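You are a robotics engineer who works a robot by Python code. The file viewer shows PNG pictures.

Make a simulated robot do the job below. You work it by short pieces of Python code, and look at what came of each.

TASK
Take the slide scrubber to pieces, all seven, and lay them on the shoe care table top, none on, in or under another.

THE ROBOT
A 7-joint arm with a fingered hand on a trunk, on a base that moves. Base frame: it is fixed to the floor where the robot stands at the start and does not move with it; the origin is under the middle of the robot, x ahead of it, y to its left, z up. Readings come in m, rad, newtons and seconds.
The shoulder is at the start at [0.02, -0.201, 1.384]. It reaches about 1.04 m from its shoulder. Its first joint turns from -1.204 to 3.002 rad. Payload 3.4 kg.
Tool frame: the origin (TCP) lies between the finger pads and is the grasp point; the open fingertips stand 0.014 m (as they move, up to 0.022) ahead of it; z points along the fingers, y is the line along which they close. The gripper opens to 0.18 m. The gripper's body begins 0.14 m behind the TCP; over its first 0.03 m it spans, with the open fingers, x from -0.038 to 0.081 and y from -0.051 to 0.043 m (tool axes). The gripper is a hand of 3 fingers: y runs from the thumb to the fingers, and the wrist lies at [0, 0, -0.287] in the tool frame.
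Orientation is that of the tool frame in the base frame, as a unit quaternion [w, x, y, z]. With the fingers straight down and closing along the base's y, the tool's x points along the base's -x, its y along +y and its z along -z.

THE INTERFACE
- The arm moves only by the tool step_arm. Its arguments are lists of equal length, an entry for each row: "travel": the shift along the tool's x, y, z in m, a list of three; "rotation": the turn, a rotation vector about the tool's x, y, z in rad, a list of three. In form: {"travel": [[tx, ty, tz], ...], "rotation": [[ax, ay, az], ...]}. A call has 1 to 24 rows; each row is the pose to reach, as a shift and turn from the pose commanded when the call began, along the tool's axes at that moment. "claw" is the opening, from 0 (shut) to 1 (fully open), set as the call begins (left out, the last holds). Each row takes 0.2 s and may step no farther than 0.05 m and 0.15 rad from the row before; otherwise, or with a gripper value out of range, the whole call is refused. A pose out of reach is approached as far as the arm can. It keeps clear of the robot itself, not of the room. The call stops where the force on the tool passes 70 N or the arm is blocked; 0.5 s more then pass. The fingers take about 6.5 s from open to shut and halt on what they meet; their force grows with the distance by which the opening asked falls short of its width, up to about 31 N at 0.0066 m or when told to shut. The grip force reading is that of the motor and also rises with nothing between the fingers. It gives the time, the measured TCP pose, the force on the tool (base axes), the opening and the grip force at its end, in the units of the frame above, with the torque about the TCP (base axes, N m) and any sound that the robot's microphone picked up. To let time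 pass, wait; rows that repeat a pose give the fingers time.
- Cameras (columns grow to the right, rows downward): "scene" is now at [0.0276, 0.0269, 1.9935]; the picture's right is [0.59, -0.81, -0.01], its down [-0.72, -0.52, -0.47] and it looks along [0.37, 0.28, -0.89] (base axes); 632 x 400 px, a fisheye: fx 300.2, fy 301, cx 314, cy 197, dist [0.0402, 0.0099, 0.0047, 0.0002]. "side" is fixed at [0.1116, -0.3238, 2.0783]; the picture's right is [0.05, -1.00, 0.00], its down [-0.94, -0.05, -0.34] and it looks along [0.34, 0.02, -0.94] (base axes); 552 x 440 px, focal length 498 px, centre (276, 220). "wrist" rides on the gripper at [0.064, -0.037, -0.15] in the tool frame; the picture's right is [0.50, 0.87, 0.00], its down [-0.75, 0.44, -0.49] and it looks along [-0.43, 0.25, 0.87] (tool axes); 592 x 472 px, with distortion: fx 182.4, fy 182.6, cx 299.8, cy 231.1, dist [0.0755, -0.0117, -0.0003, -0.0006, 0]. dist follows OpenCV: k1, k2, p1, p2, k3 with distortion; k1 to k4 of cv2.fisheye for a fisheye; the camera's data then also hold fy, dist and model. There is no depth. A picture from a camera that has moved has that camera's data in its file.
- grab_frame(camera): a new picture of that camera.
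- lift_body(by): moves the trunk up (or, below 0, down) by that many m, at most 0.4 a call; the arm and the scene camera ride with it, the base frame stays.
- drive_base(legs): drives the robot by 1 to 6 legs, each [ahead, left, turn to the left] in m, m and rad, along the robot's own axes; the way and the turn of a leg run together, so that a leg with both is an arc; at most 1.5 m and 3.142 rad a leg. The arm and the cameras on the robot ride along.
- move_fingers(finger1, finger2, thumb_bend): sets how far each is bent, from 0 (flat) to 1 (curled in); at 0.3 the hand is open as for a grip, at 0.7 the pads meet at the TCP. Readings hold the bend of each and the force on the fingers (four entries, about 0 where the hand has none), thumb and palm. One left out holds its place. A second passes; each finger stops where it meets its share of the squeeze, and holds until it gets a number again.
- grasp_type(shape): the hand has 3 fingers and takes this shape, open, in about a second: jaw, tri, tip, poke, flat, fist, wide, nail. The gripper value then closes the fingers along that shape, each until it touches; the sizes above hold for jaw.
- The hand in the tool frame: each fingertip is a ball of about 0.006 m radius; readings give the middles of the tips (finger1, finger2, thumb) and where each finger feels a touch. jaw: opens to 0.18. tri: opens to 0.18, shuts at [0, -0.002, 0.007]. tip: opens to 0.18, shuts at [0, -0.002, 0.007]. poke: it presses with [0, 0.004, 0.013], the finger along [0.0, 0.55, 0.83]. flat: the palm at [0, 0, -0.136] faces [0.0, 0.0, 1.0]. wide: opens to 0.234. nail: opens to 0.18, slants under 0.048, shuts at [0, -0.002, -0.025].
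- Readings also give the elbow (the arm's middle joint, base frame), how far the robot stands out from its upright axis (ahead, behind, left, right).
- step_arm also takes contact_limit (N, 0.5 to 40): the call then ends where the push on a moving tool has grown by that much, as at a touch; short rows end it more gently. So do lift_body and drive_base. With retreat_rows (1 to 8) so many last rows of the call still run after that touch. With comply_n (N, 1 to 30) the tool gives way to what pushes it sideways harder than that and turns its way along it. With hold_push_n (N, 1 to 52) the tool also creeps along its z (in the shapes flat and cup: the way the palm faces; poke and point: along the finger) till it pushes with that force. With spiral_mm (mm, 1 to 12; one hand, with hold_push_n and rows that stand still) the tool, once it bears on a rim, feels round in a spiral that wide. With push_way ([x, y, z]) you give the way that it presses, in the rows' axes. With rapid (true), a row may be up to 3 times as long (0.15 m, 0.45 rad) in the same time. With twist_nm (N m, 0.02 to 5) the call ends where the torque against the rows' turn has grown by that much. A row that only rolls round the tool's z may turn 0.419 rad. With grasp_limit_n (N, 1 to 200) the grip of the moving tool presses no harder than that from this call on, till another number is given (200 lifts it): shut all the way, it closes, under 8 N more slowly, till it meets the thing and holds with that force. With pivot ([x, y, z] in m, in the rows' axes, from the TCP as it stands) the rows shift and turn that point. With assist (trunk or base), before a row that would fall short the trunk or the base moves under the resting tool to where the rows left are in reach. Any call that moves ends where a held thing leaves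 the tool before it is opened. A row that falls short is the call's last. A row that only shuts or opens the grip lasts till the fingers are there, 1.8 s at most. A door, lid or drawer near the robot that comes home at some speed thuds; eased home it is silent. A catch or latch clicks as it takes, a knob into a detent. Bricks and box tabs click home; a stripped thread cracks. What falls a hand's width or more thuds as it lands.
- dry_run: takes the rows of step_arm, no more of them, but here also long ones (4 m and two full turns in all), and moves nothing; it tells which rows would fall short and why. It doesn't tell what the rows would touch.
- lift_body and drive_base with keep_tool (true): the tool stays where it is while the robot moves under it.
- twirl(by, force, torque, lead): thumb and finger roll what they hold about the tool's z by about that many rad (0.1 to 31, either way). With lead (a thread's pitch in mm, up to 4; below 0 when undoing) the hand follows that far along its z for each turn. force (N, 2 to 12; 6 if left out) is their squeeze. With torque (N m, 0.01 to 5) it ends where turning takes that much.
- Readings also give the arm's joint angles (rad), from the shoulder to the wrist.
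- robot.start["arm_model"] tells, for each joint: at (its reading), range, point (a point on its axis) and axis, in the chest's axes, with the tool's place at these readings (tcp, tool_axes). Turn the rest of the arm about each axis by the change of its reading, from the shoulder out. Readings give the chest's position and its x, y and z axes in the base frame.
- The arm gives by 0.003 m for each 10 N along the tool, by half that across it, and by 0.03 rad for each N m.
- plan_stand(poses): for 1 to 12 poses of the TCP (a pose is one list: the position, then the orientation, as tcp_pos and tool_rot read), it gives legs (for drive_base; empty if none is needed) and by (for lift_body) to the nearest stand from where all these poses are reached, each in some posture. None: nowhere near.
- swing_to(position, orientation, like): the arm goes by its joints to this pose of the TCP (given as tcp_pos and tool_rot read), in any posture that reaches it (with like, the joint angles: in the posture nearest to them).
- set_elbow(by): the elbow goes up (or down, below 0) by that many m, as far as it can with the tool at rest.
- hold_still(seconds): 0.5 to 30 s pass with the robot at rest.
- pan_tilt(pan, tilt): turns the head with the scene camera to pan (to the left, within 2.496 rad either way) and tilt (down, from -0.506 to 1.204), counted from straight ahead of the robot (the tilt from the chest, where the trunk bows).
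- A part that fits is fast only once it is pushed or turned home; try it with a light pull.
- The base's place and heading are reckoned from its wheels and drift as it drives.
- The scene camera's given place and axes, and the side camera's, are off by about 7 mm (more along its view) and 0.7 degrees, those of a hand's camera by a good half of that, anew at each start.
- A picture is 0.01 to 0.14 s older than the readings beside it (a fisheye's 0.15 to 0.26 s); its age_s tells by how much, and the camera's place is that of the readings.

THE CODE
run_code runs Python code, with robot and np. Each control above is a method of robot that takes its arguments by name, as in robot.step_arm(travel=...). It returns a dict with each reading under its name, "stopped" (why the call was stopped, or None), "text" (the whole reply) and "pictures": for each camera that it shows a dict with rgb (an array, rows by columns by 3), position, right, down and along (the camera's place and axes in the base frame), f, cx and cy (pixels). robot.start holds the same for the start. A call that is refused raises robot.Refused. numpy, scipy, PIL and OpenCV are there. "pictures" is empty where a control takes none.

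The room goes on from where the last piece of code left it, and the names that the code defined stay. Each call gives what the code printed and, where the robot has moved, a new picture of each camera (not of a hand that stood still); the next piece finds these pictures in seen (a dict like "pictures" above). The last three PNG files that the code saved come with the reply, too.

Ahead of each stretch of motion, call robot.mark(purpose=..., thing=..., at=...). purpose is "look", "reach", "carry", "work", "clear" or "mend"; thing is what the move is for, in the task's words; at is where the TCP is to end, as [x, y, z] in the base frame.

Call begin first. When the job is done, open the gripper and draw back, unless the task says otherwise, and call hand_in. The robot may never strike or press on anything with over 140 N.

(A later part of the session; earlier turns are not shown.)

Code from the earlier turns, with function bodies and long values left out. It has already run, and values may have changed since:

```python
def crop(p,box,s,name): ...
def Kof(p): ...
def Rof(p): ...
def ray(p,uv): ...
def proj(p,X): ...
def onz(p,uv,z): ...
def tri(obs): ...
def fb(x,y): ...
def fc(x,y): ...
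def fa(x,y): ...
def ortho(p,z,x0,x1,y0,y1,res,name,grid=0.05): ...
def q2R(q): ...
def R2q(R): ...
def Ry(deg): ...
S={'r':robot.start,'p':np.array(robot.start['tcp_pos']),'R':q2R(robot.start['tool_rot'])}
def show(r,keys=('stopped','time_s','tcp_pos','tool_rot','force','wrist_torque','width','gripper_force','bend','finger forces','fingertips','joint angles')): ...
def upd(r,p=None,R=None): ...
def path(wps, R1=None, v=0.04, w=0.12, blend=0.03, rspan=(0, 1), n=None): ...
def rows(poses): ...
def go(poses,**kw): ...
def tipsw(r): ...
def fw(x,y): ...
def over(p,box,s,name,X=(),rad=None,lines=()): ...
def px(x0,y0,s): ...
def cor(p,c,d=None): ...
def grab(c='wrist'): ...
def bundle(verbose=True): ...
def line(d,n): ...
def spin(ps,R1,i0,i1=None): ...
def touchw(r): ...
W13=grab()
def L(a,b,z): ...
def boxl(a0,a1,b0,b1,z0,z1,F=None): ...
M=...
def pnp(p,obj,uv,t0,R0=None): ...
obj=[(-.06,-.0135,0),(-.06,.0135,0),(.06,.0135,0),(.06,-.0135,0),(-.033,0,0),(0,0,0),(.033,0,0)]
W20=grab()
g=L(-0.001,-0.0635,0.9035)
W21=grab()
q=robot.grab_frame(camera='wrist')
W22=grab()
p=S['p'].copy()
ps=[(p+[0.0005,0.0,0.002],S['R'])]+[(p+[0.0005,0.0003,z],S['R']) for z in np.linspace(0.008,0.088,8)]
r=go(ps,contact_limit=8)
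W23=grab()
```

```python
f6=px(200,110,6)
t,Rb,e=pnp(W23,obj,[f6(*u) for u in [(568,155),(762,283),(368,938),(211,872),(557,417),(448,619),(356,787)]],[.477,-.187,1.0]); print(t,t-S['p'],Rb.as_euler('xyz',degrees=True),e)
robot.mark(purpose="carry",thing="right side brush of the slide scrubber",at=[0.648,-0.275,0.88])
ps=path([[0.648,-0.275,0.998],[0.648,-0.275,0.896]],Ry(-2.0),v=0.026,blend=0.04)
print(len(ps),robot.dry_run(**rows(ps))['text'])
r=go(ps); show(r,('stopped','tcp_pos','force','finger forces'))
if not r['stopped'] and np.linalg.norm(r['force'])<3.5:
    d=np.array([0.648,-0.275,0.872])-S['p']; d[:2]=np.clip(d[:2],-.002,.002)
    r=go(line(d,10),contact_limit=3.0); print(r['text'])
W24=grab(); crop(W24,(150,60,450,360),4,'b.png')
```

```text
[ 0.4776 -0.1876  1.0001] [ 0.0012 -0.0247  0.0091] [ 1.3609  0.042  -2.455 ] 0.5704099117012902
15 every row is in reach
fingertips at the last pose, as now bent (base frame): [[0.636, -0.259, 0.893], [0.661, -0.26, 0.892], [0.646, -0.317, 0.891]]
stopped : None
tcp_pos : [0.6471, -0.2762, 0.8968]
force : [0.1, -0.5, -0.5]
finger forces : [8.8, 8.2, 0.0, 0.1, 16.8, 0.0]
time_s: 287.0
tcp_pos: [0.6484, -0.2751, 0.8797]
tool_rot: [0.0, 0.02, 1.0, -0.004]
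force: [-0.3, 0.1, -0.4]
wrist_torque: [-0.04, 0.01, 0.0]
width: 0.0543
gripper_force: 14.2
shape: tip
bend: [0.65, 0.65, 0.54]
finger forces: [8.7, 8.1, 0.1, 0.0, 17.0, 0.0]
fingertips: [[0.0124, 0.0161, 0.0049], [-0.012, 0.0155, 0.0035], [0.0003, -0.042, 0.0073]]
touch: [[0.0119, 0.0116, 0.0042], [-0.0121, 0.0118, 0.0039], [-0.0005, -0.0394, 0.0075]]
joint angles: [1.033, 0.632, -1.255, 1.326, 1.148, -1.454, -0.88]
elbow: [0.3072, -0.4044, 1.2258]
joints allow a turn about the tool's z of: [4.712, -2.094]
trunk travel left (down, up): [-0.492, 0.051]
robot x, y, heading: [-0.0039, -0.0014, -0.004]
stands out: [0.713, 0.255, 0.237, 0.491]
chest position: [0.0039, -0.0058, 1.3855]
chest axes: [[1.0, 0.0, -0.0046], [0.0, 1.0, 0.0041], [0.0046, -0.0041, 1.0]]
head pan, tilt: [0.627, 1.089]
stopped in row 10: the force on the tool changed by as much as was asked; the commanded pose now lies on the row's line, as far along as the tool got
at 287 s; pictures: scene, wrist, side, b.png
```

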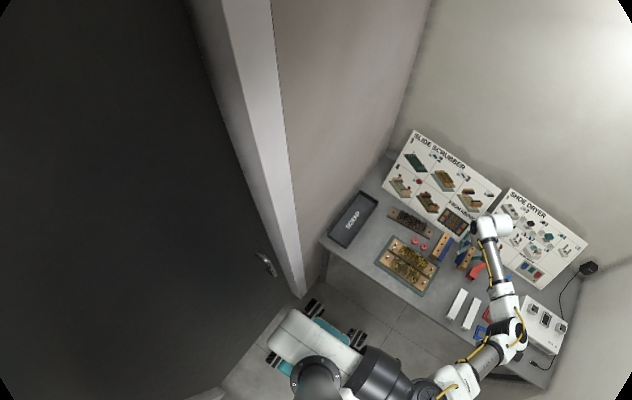

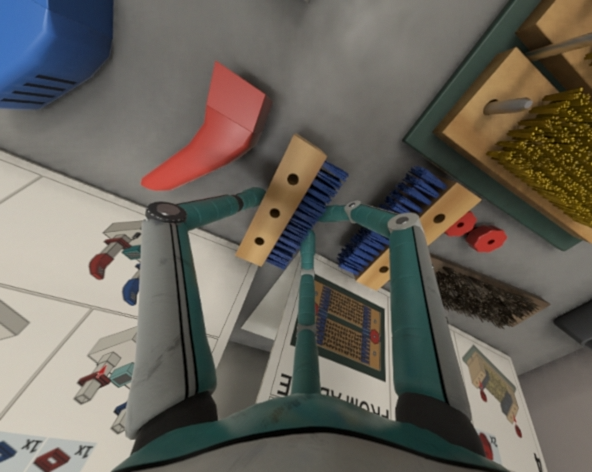

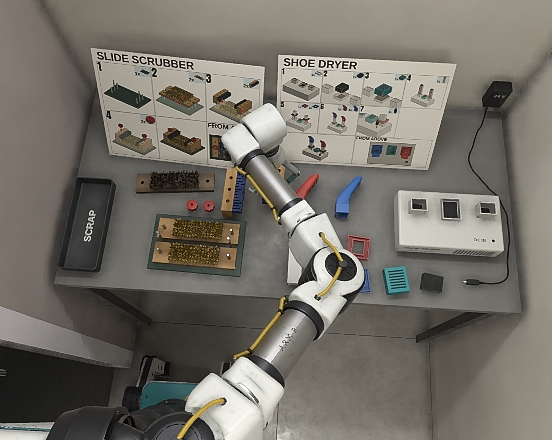

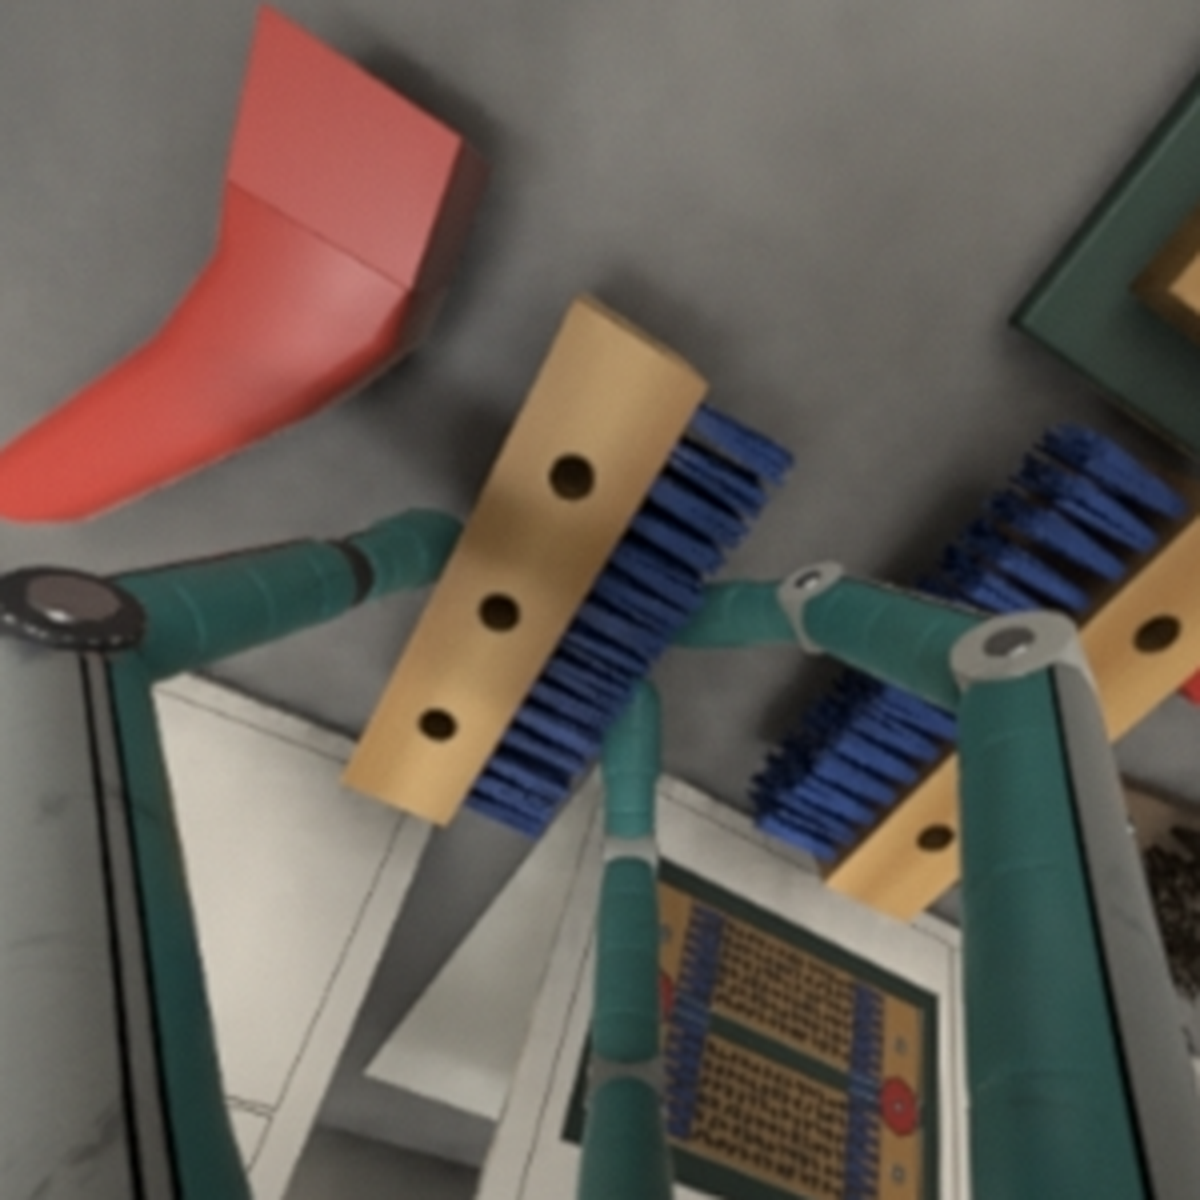

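```python
robot.mark(purpose="clear",thing="right side brush of the slide scrubber",at=[0.648,-0.275,0.95])
r=go([(S['p'],S['R'])],claw=0.48); show(r,('stopped','tcp_pos','force','finger forces','width','fingertips'))
W25=grab(); SD2=grab('side'); SC2=grab('scene')
MF=[]
for s in(1,-1):
    MF+=boxl(s*.005,s*.061,-.104,.104,.846,.858)+boxl(s*.009,s*.057,-.067,.067,.858,.881)
    for b in(-.088,.088): MF+=[[L(s*.033,b,.858),L(s*.033,b,.885)],[L(0,b,.846),L(0,b,.928)]]
over(cor(W25,'wrist'),(390,0,592,260),5,'a.png',lines=MF)
over(cor(SD2,'side'),(140,195,255,285),10,'b.png',lines=MF)
over(cor(W20,'wrist'),(360,0,592,250),5,'c.png',lines=MF)
```

```text
stopped : None
tcp_pos : [0.6472, -0.2748, 0.8793]
force : [0.1, 0.2, 0.6]
finger forces : [0.0, 0.1, 0.0, 0.0, 0.0, 0.0]
width : 0.0864
fingertips : [[0.0427, 0.0251, 0.0075], [-0.0426, 0.0249, 0.0062], [0.0, -0.0502, 0.0071]]
at 289 s; pictures: scene, wrist, side, a.png, b.png, c.png
```

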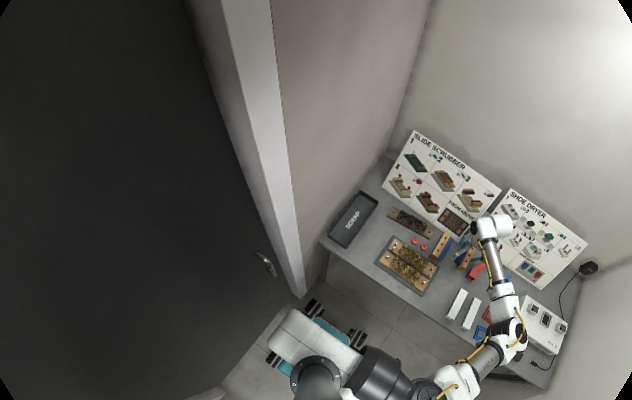

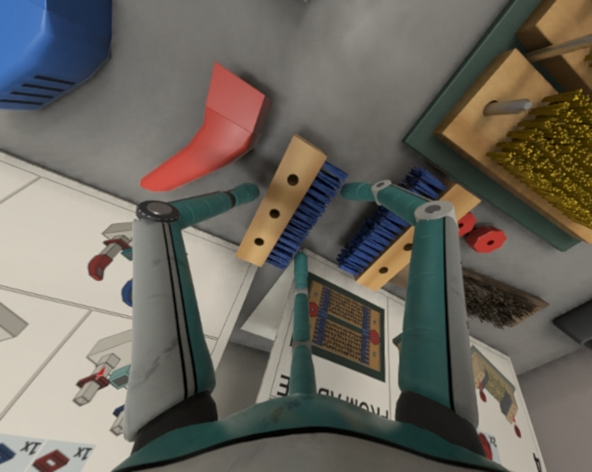

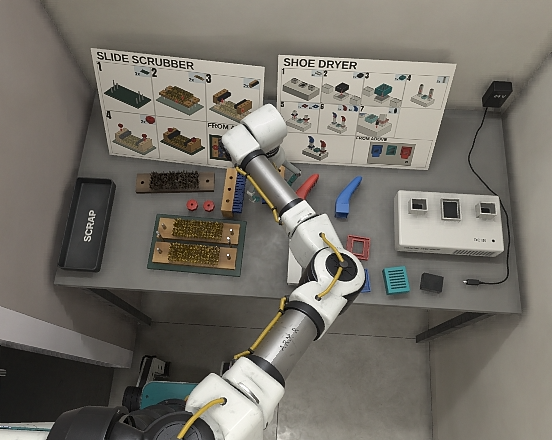

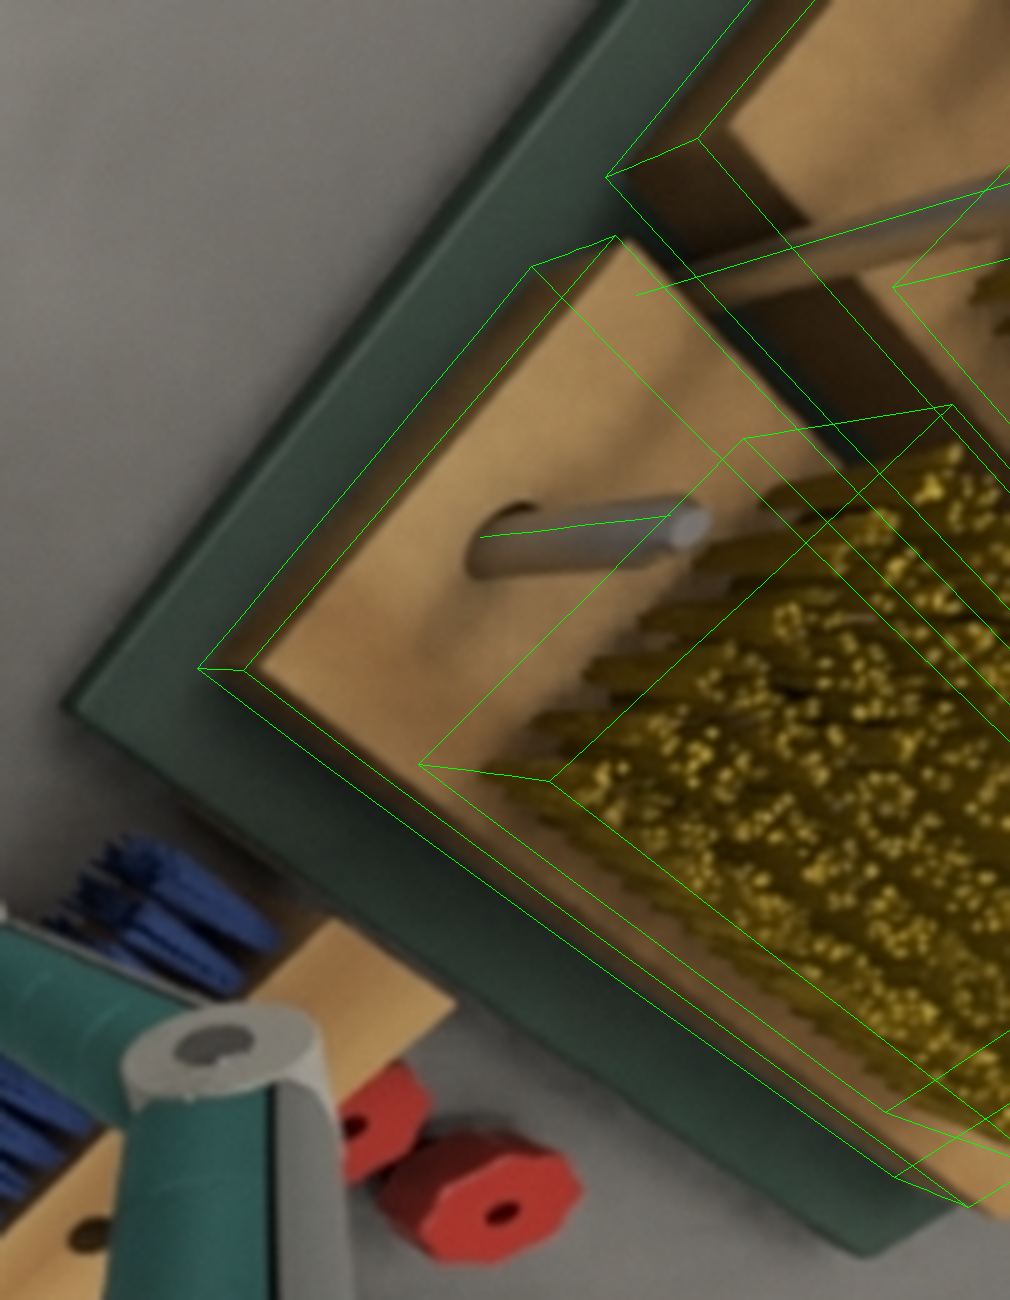

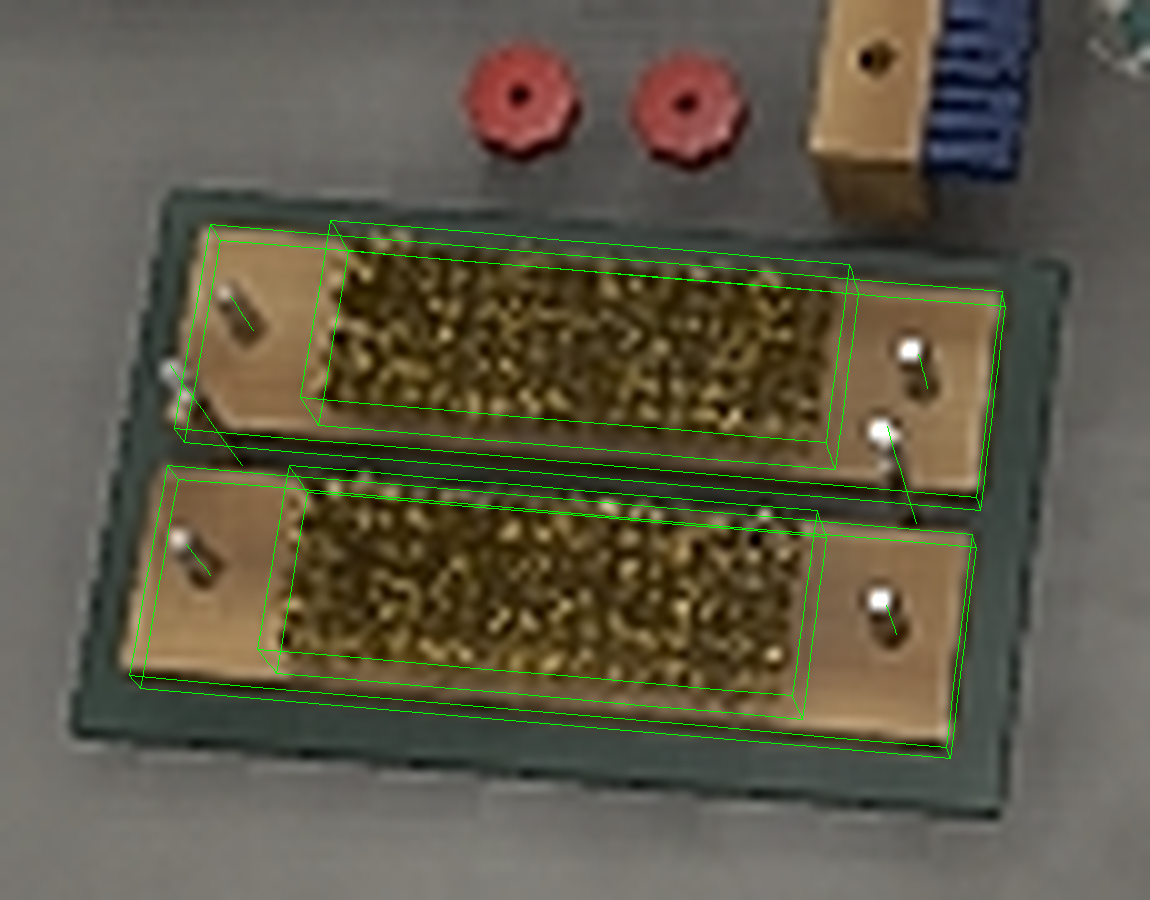

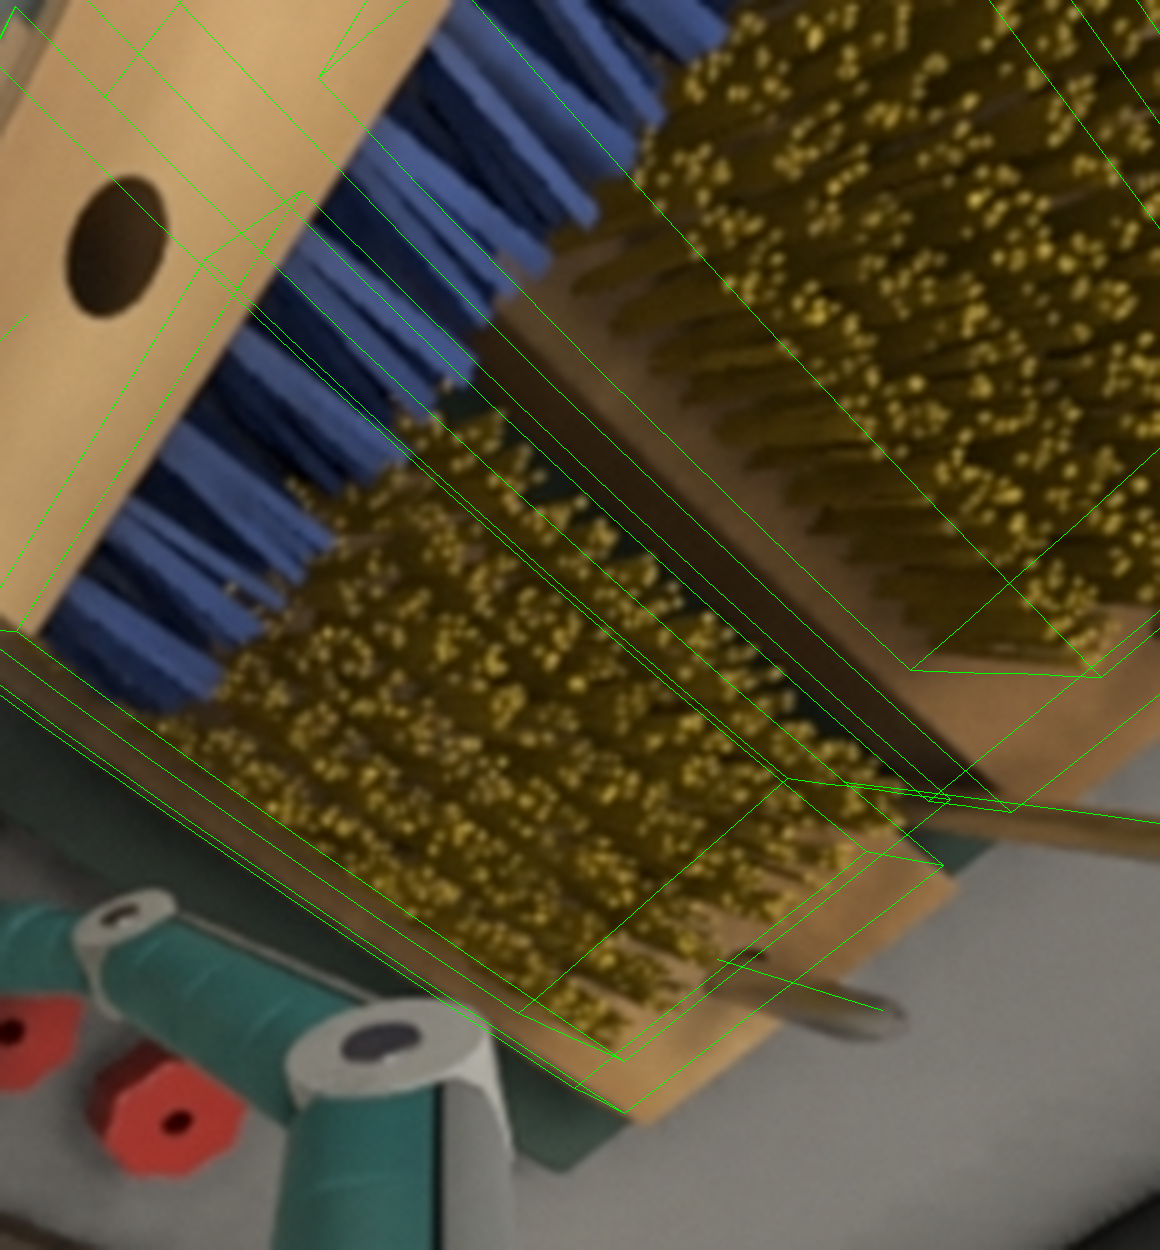

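```python
g=L(-0.024,0,0.878)
robot.mark(purpose="reach",thing="near floor brush of the slide scrubber",at=g.tolist())
p=S['p'].copy()
ps=spin(path([[p[0],p[1],0.97],[g[0],g[1],0.97],[g[0],g[1],0.906]],n=22,blend=0.035),Ry(-92.3),5,19)
print(robot.dry_run(**rows(ps))['text'])
r=go(ps,claw=0.45); show(r)
MF=[]
for s in(1,-1):
    MF+=boxl(s*.005,s*.061,-.104,.104,.846,.860)[1:2]+boxl(s*.011,s*.055,-.064,.064,.860,.882)[1:2]
    for b in(-.088,.088): MF+=[[L(s*.033,b,.86),L(s*.033,b,.89)],[L(0,b,.846),L(0,b,.928)]]
W26=grab(); r26=r
over(cor(W26,'wrist'),(160,70,440,330),4.5,'a.png',[t*[1,1,0]+[0,0,.882] for t in tipsw(r)],0.006,lines=MF)
```

```text
every row is in reach
fingertips at the last pose, as now bent (base frame): [[0.483, -0.056, 0.899], [0.48, -0.142, 0.899], [0.406, -0.096, 0.899]]
stopped : None
time_s : 293.9
tcp_pos : [0.4557, -0.0984, 0.906]
tool_rot : [-0.002, 0.721, 0.693, -0.001]
force : [0.1, 0.3, 0.4]
wrist_torque : [-0.01, 0.01, -0.01]
width : 0.0804
gripper_force : 0.1
bend : [0.52, 0.52, 0.52]
finger forces : [0.1, 0.0, 0.0, 0.0, 0.0, 0.0]
fingertips : [[0.0396, 0.0232, 0.0075], [-0.0396, 0.0235, 0.0071], [-0.0001, -0.0469, 0.0069]]
joint angles : [0.789, 0.634, -1.213, 2.065, 0.958, -1.717, 1.311]
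at 294 s; pictures: scene, wrist, side, a.png
```

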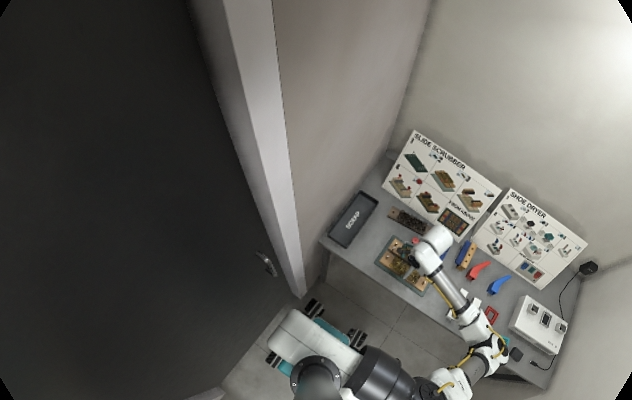

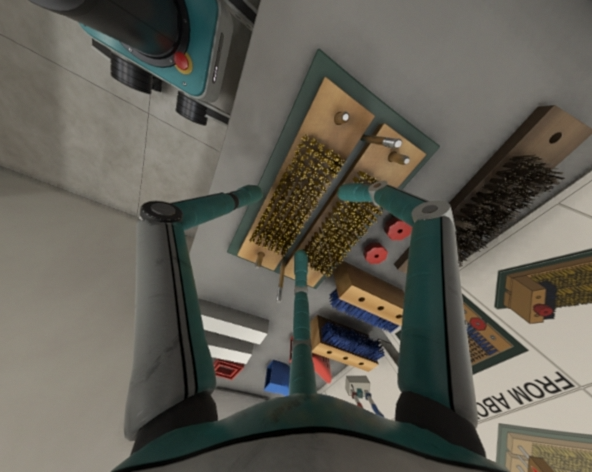

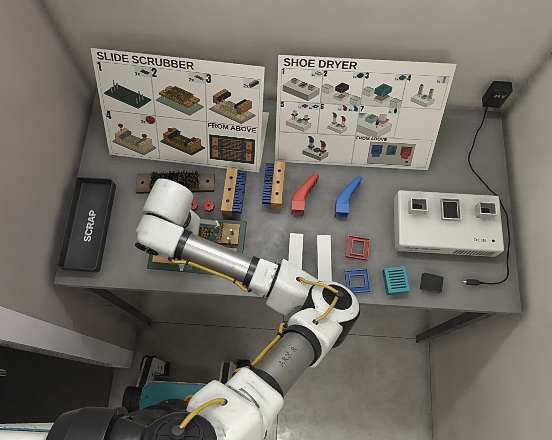

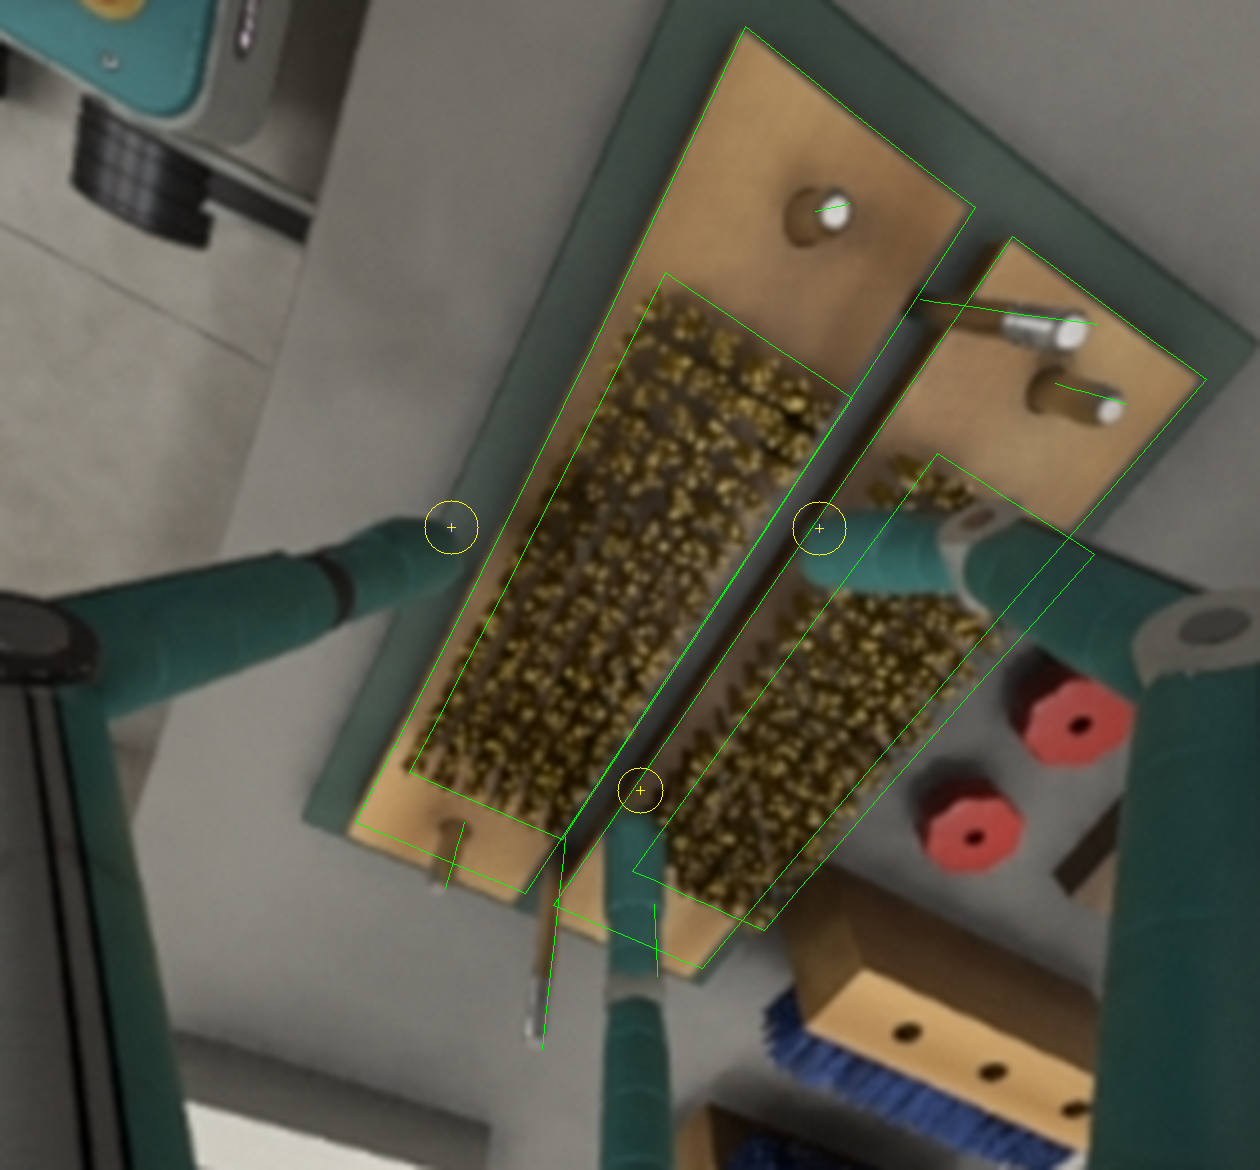

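```python
r=go(line([-0.0008,-0.0005,-0.027],6),contact_limit=4)
show(r,('stopped','tcp_pos','force','finger forces')); print(touchw(r))
if not r['stopped'] and max(r['finger forces'])<1.5:
    r=go([(S['p'],S['R'])],claw=0.0,grasp_limit_n=12); print(r['text']); print(touchw(r))
W27=grab(); over(cor(W27,'wrist'),(160,60,440,340),4.2,'a.png',lines=MF)
```

```text
stopped : None
tcp_pos : [0.4557, -0.0988, 0.8786]
force : [-0.6, 0.3, 0.3]
finger forces : [0.1, 0.4, 0.0, 0.0, 0.0, 0.0]
[None, array([ 0.4872, -0.1482,  0.8821]), None]
time_s: 298.1
tcp_pos: [0.4562, -0.0988, 0.8785]
tool_rot: [-0.001, 0.722, 0.692, 0.0]
force: [2.2, 1.0, 0.3]
mean force: [0.78, 0.39, 0.11]
wrist_torque: [0.02, -0.03, -0.01]
width: 0.0528
gripper_force: 12.1
shape: tip
bend: [0.63, 0.61, 0.56]
finger forces: [10.3, 7.4, 0.1, 0.0, 15.1, 0.0]
fingertips: [[0.0186, 0.0155, 0.0058], [-0.0207, 0.0166, 0.006], [-0.0003, -0.0366, 0.007]]
touch: [[0.0177, 0.0133, 0.0062], [-0.0207, 0.013, 0.006], [0.0002, -0.0335, 0.0069]]
joint angles: [0.757, 0.63, -1.236, 2.023, 0.911, -1.669, 1.288]
elbow: [0.2541, -0.4031, 1.1555]
joints allow a turn about the tool's z of: [2.094, -4.538]
trunk travel left (down, up): [-0.492, 0.051]
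robot x, y, heading: [-0.0038, -0.0014, -0.004]
stands out: [0.504, 0.256, 0.237, 0.483]
chest position: [0.0041, -0.0046, 1.3851]
chest axes: [[1.0, 0.0, -0.0043], [0.0, 1.0, 0.0034], [0.0043, -0.0034, 1.0]]
head pan, tilt: [0.627, 1.089]
[array([ 0.4702, -0.0817,  0.8723]), array([ 0.4683, -0.12  ,  0.8725]), array([ 0.4227, -0.0972,  0.8716])]
at 298 s; pictures: scene, wrist, side, a.png
```

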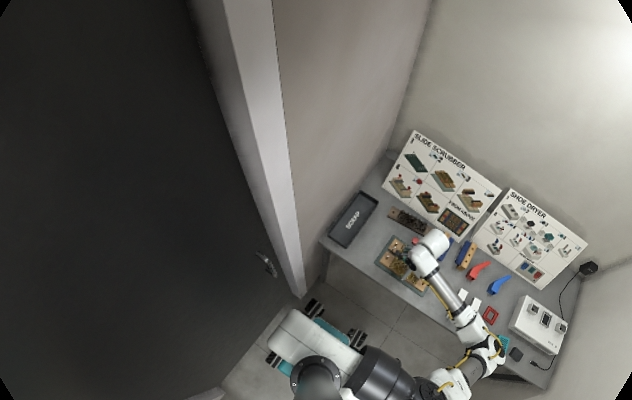

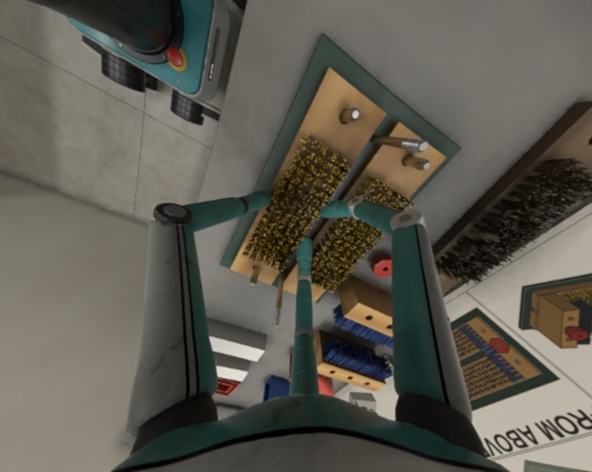

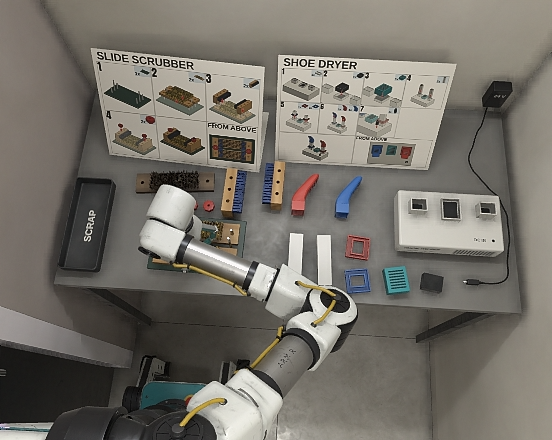

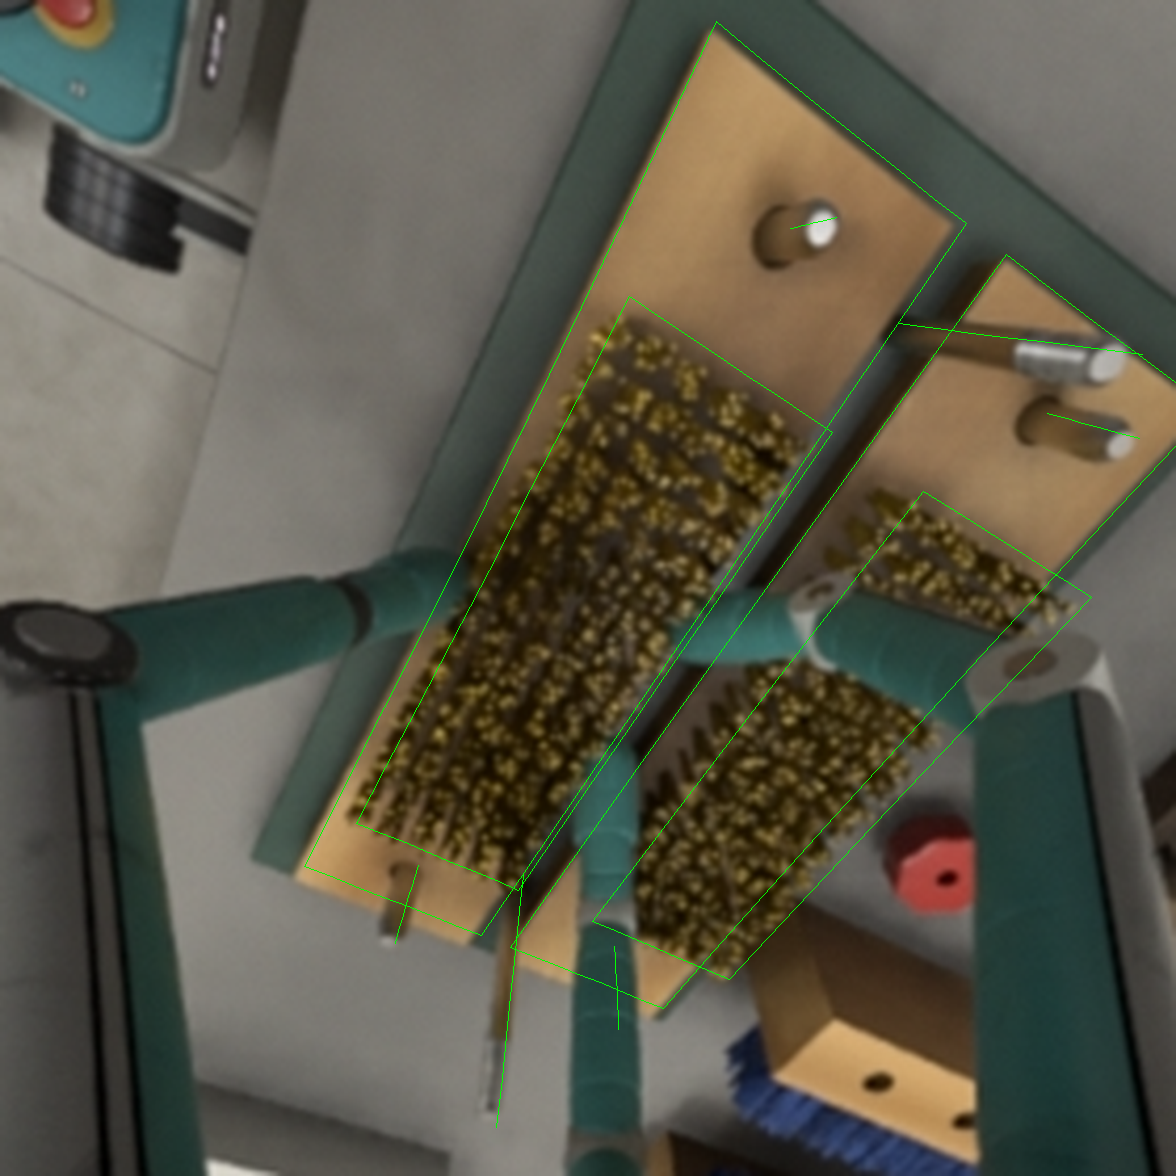

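```python
robot.mark(purpose="work",thing="near floor brush of the slide scrubber",at=[0.457,-0.099,0.935])
p=S['p'].copy()
ps=[(p+[0.0008,0.0,0.002],S['R'])]+[(p+[0.001,0.0,z],S['R']) for z in np.linspace(0.008,0.056,6)]
r=go(ps,contact_limit=7); print(r['text'])
W28=grab(); crop(W28,(160,40,440,340),4,'a.png'); crop(grab('scene'),(360,190,470,300),9,'b.png')
```

```text
time_s: 301.1
tcp_pos: [0.4571, -0.1, 0.935]
tool_rot: [-0.001, 0.722, 0.692, 0.0]
force: [0.5, -0.7, -0.8]
wrist_torque: [-0.01, -0.01, -0.01]
width: 0.0501
gripper_force: 11.8
shape: tip
bend: [0.65, 0.64, 0.56]
finger forces: [8.1, 6.2, 0.0, 0.1, 14.3, 0.0]
fingertips: [[0.0116, 0.0146, 0.0051], [-0.0165, 0.0153, 0.0053], [0.0004, -0.0374, 0.0072]]
touch: [[0.0125, 0.0114, 0.0047], [-0.0157, 0.0113, 0.005], [0.0005, -0.0351, 0.0072]]
joint angles: [0.815, 0.639, -1.173, 2.107, 1.005, -1.775, 1.33]
elbow: [0.2663, -0.4076, 1.1719]
joints allow a turn about the tool's z of: [1.745, -4.538]
trunk travel left (down, up): [-0.492, 0.051]
robot x, y, heading: [-0.0038, -0.0014, -0.004]
stands out: [0.505, 0.255, 0.237, 0.489]
chest position: [0.0038, -0.0049, 1.3851]
chest axes: [[1.0, 0.0, -0.0041], [0.0, 1.0, 0.0036], [0.0041, -0.0036, 1.0]]
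head pan, tilt: [0.627, 1.089]
at 301 s; pictures: scene, wrist, side, a.png, b.png
```

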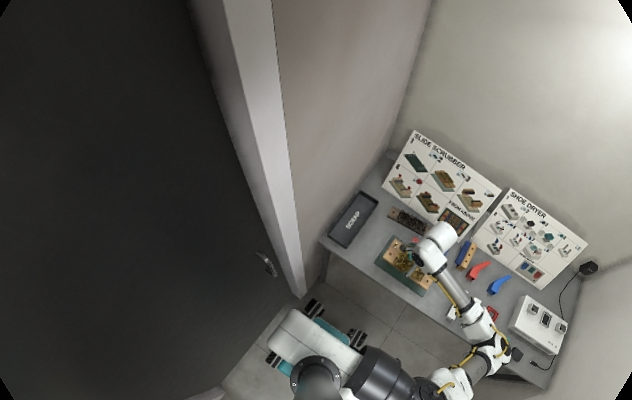

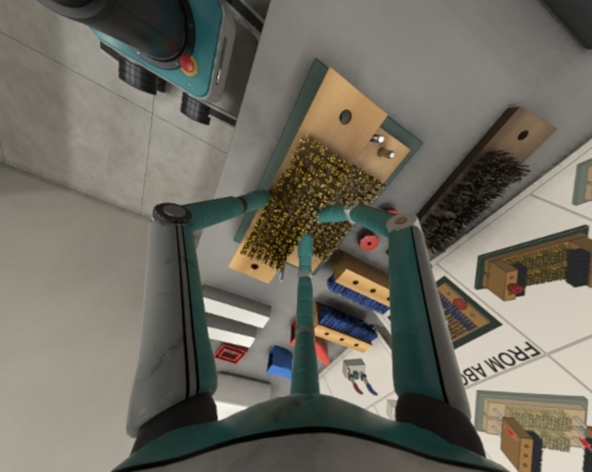

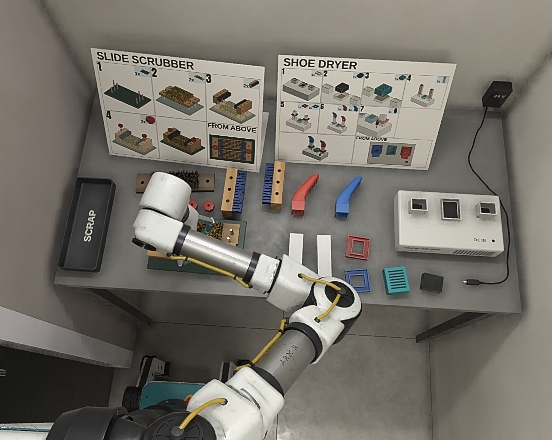

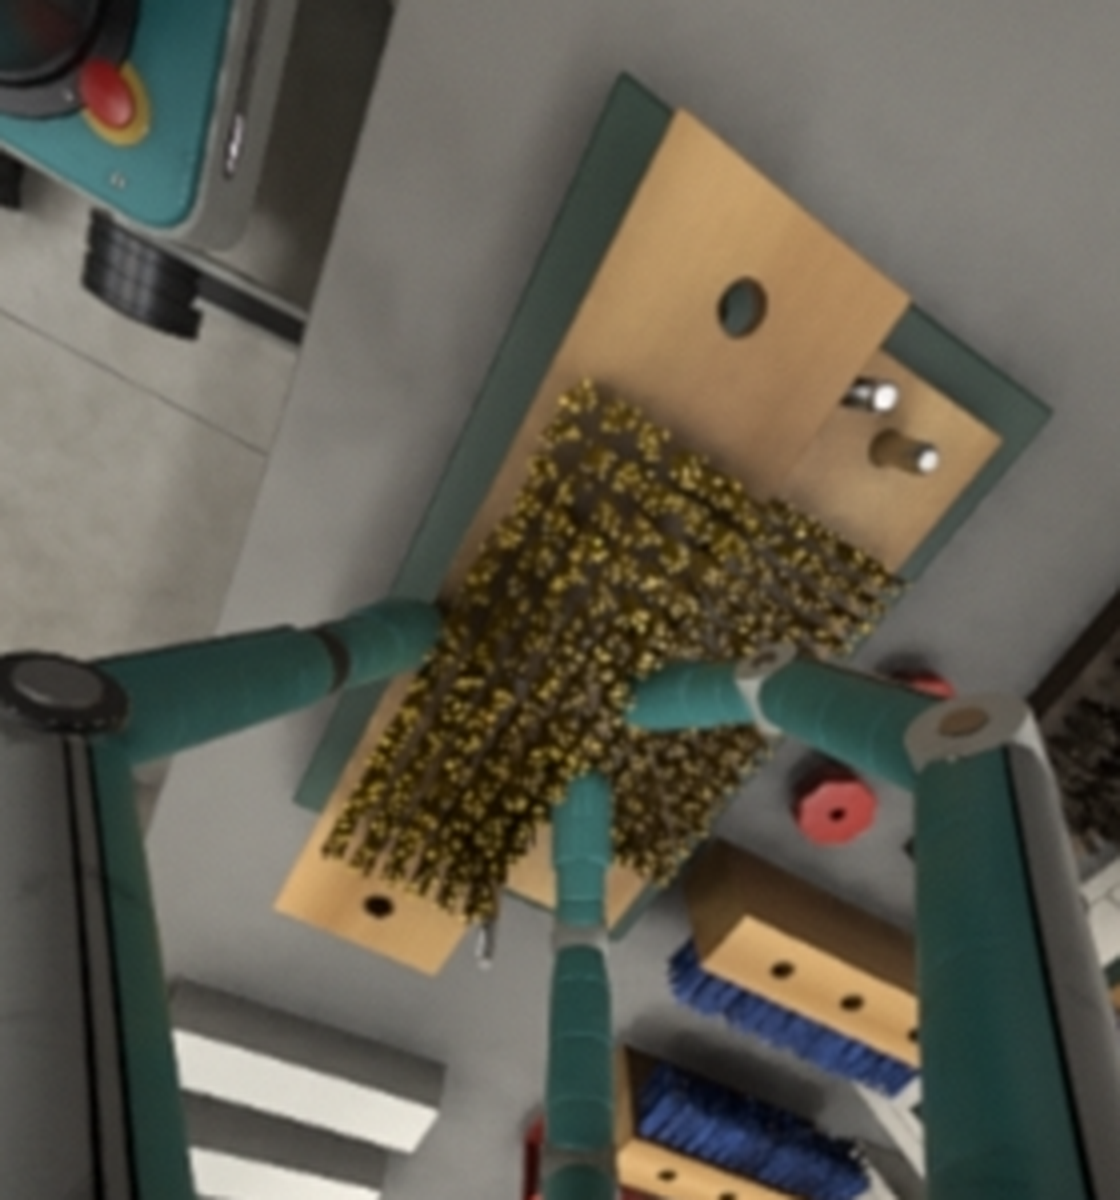

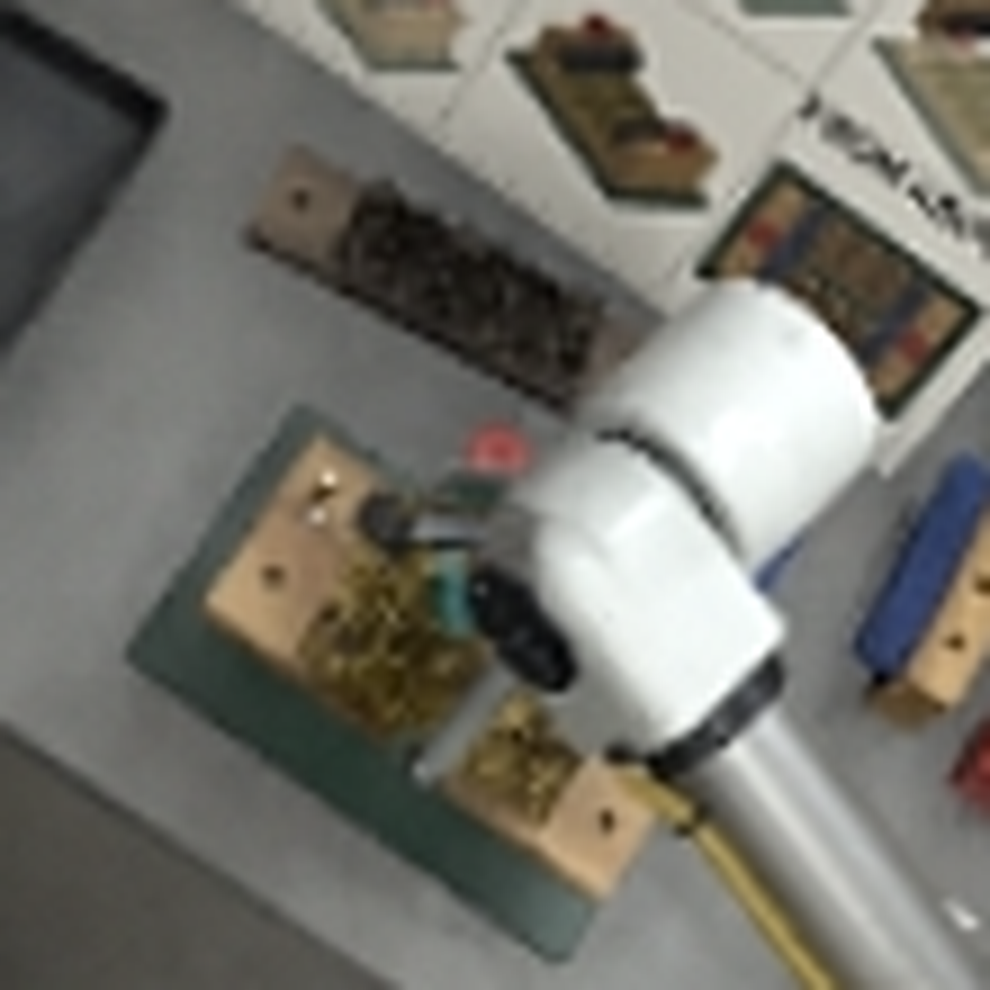

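```python
f4=px(160,40,4)
objF=[(-.028,.104,0),(.028,.104,0),(.028,-.104,0),(-.028,-.104,0),(0,.088,0),(0,-.088,0)]
t,Rb,e=pnp(W28,objF,[f4(*u) for u in [(679,107),(912,298),(437,977),(274,906),(742,307),(378,905)]],[.445,-.1,.916]); print(t,t-S['p'],Rb.as_euler('xyz',degrees=True),e)
tH=S['R'].inv().apply(t-S['p']); RH=S['R'].inv()*Rb; print(tH)
c=cor(W28,'wrist')
print('edge',[onz(c,f4(*u),0.834) for u in [(392,10),(302,345),(225,600),(150,835)]])
c=cor(W23,'wrist'); print('edge',[onz(c,f6(*u),0.834) for u in [(975,3),(1195,152)]])
c=cor(W24,'wrist'); f=px(150,60,4); print('side2 near end',onz(c,f(578,299),0.888),onz(c,f(709,385),0.888),'base corner',onz(c,f(1015,320),0.846))
ortho(cor(W23,'wrist'),0.834,0.32,0.62,-0.42,-0.1,0.0004,'a.png')
ortho(cor(W13,'wrist'),0.834,0.32,0.66,-0.1,0.26,0.0004,'b.png')
```

```text
[ 0.4454 -0.0993  0.917 ] [-0.0117  0.0007 -0.018 ] [-0.7331 -2.2375 -3.4395] 1.1060883343630792
[ 0.0002 -0.0117  0.018 ]
edge [array([0.3549, 0.0069, 0.834 ]), array([ 0.3548, -0.0699,  0.834 ]), array([ 0.3536, -0.1563,  0.834 ]), array([ 0.3527, -0.2683,  0.834 ])]
edge [array([ 0.355 , -0.1273,  0.834 ]), array([ 0.3551, -0.0604,  0.834 ])]
side2 near end [ 0.5882 -0.3119  0.888 ] [ 0.5893 -0.2845  0.888 ] base corner [ 0.5494 -0.223   0.846 ]
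at 301 s; pictures: a.png, b.png
```

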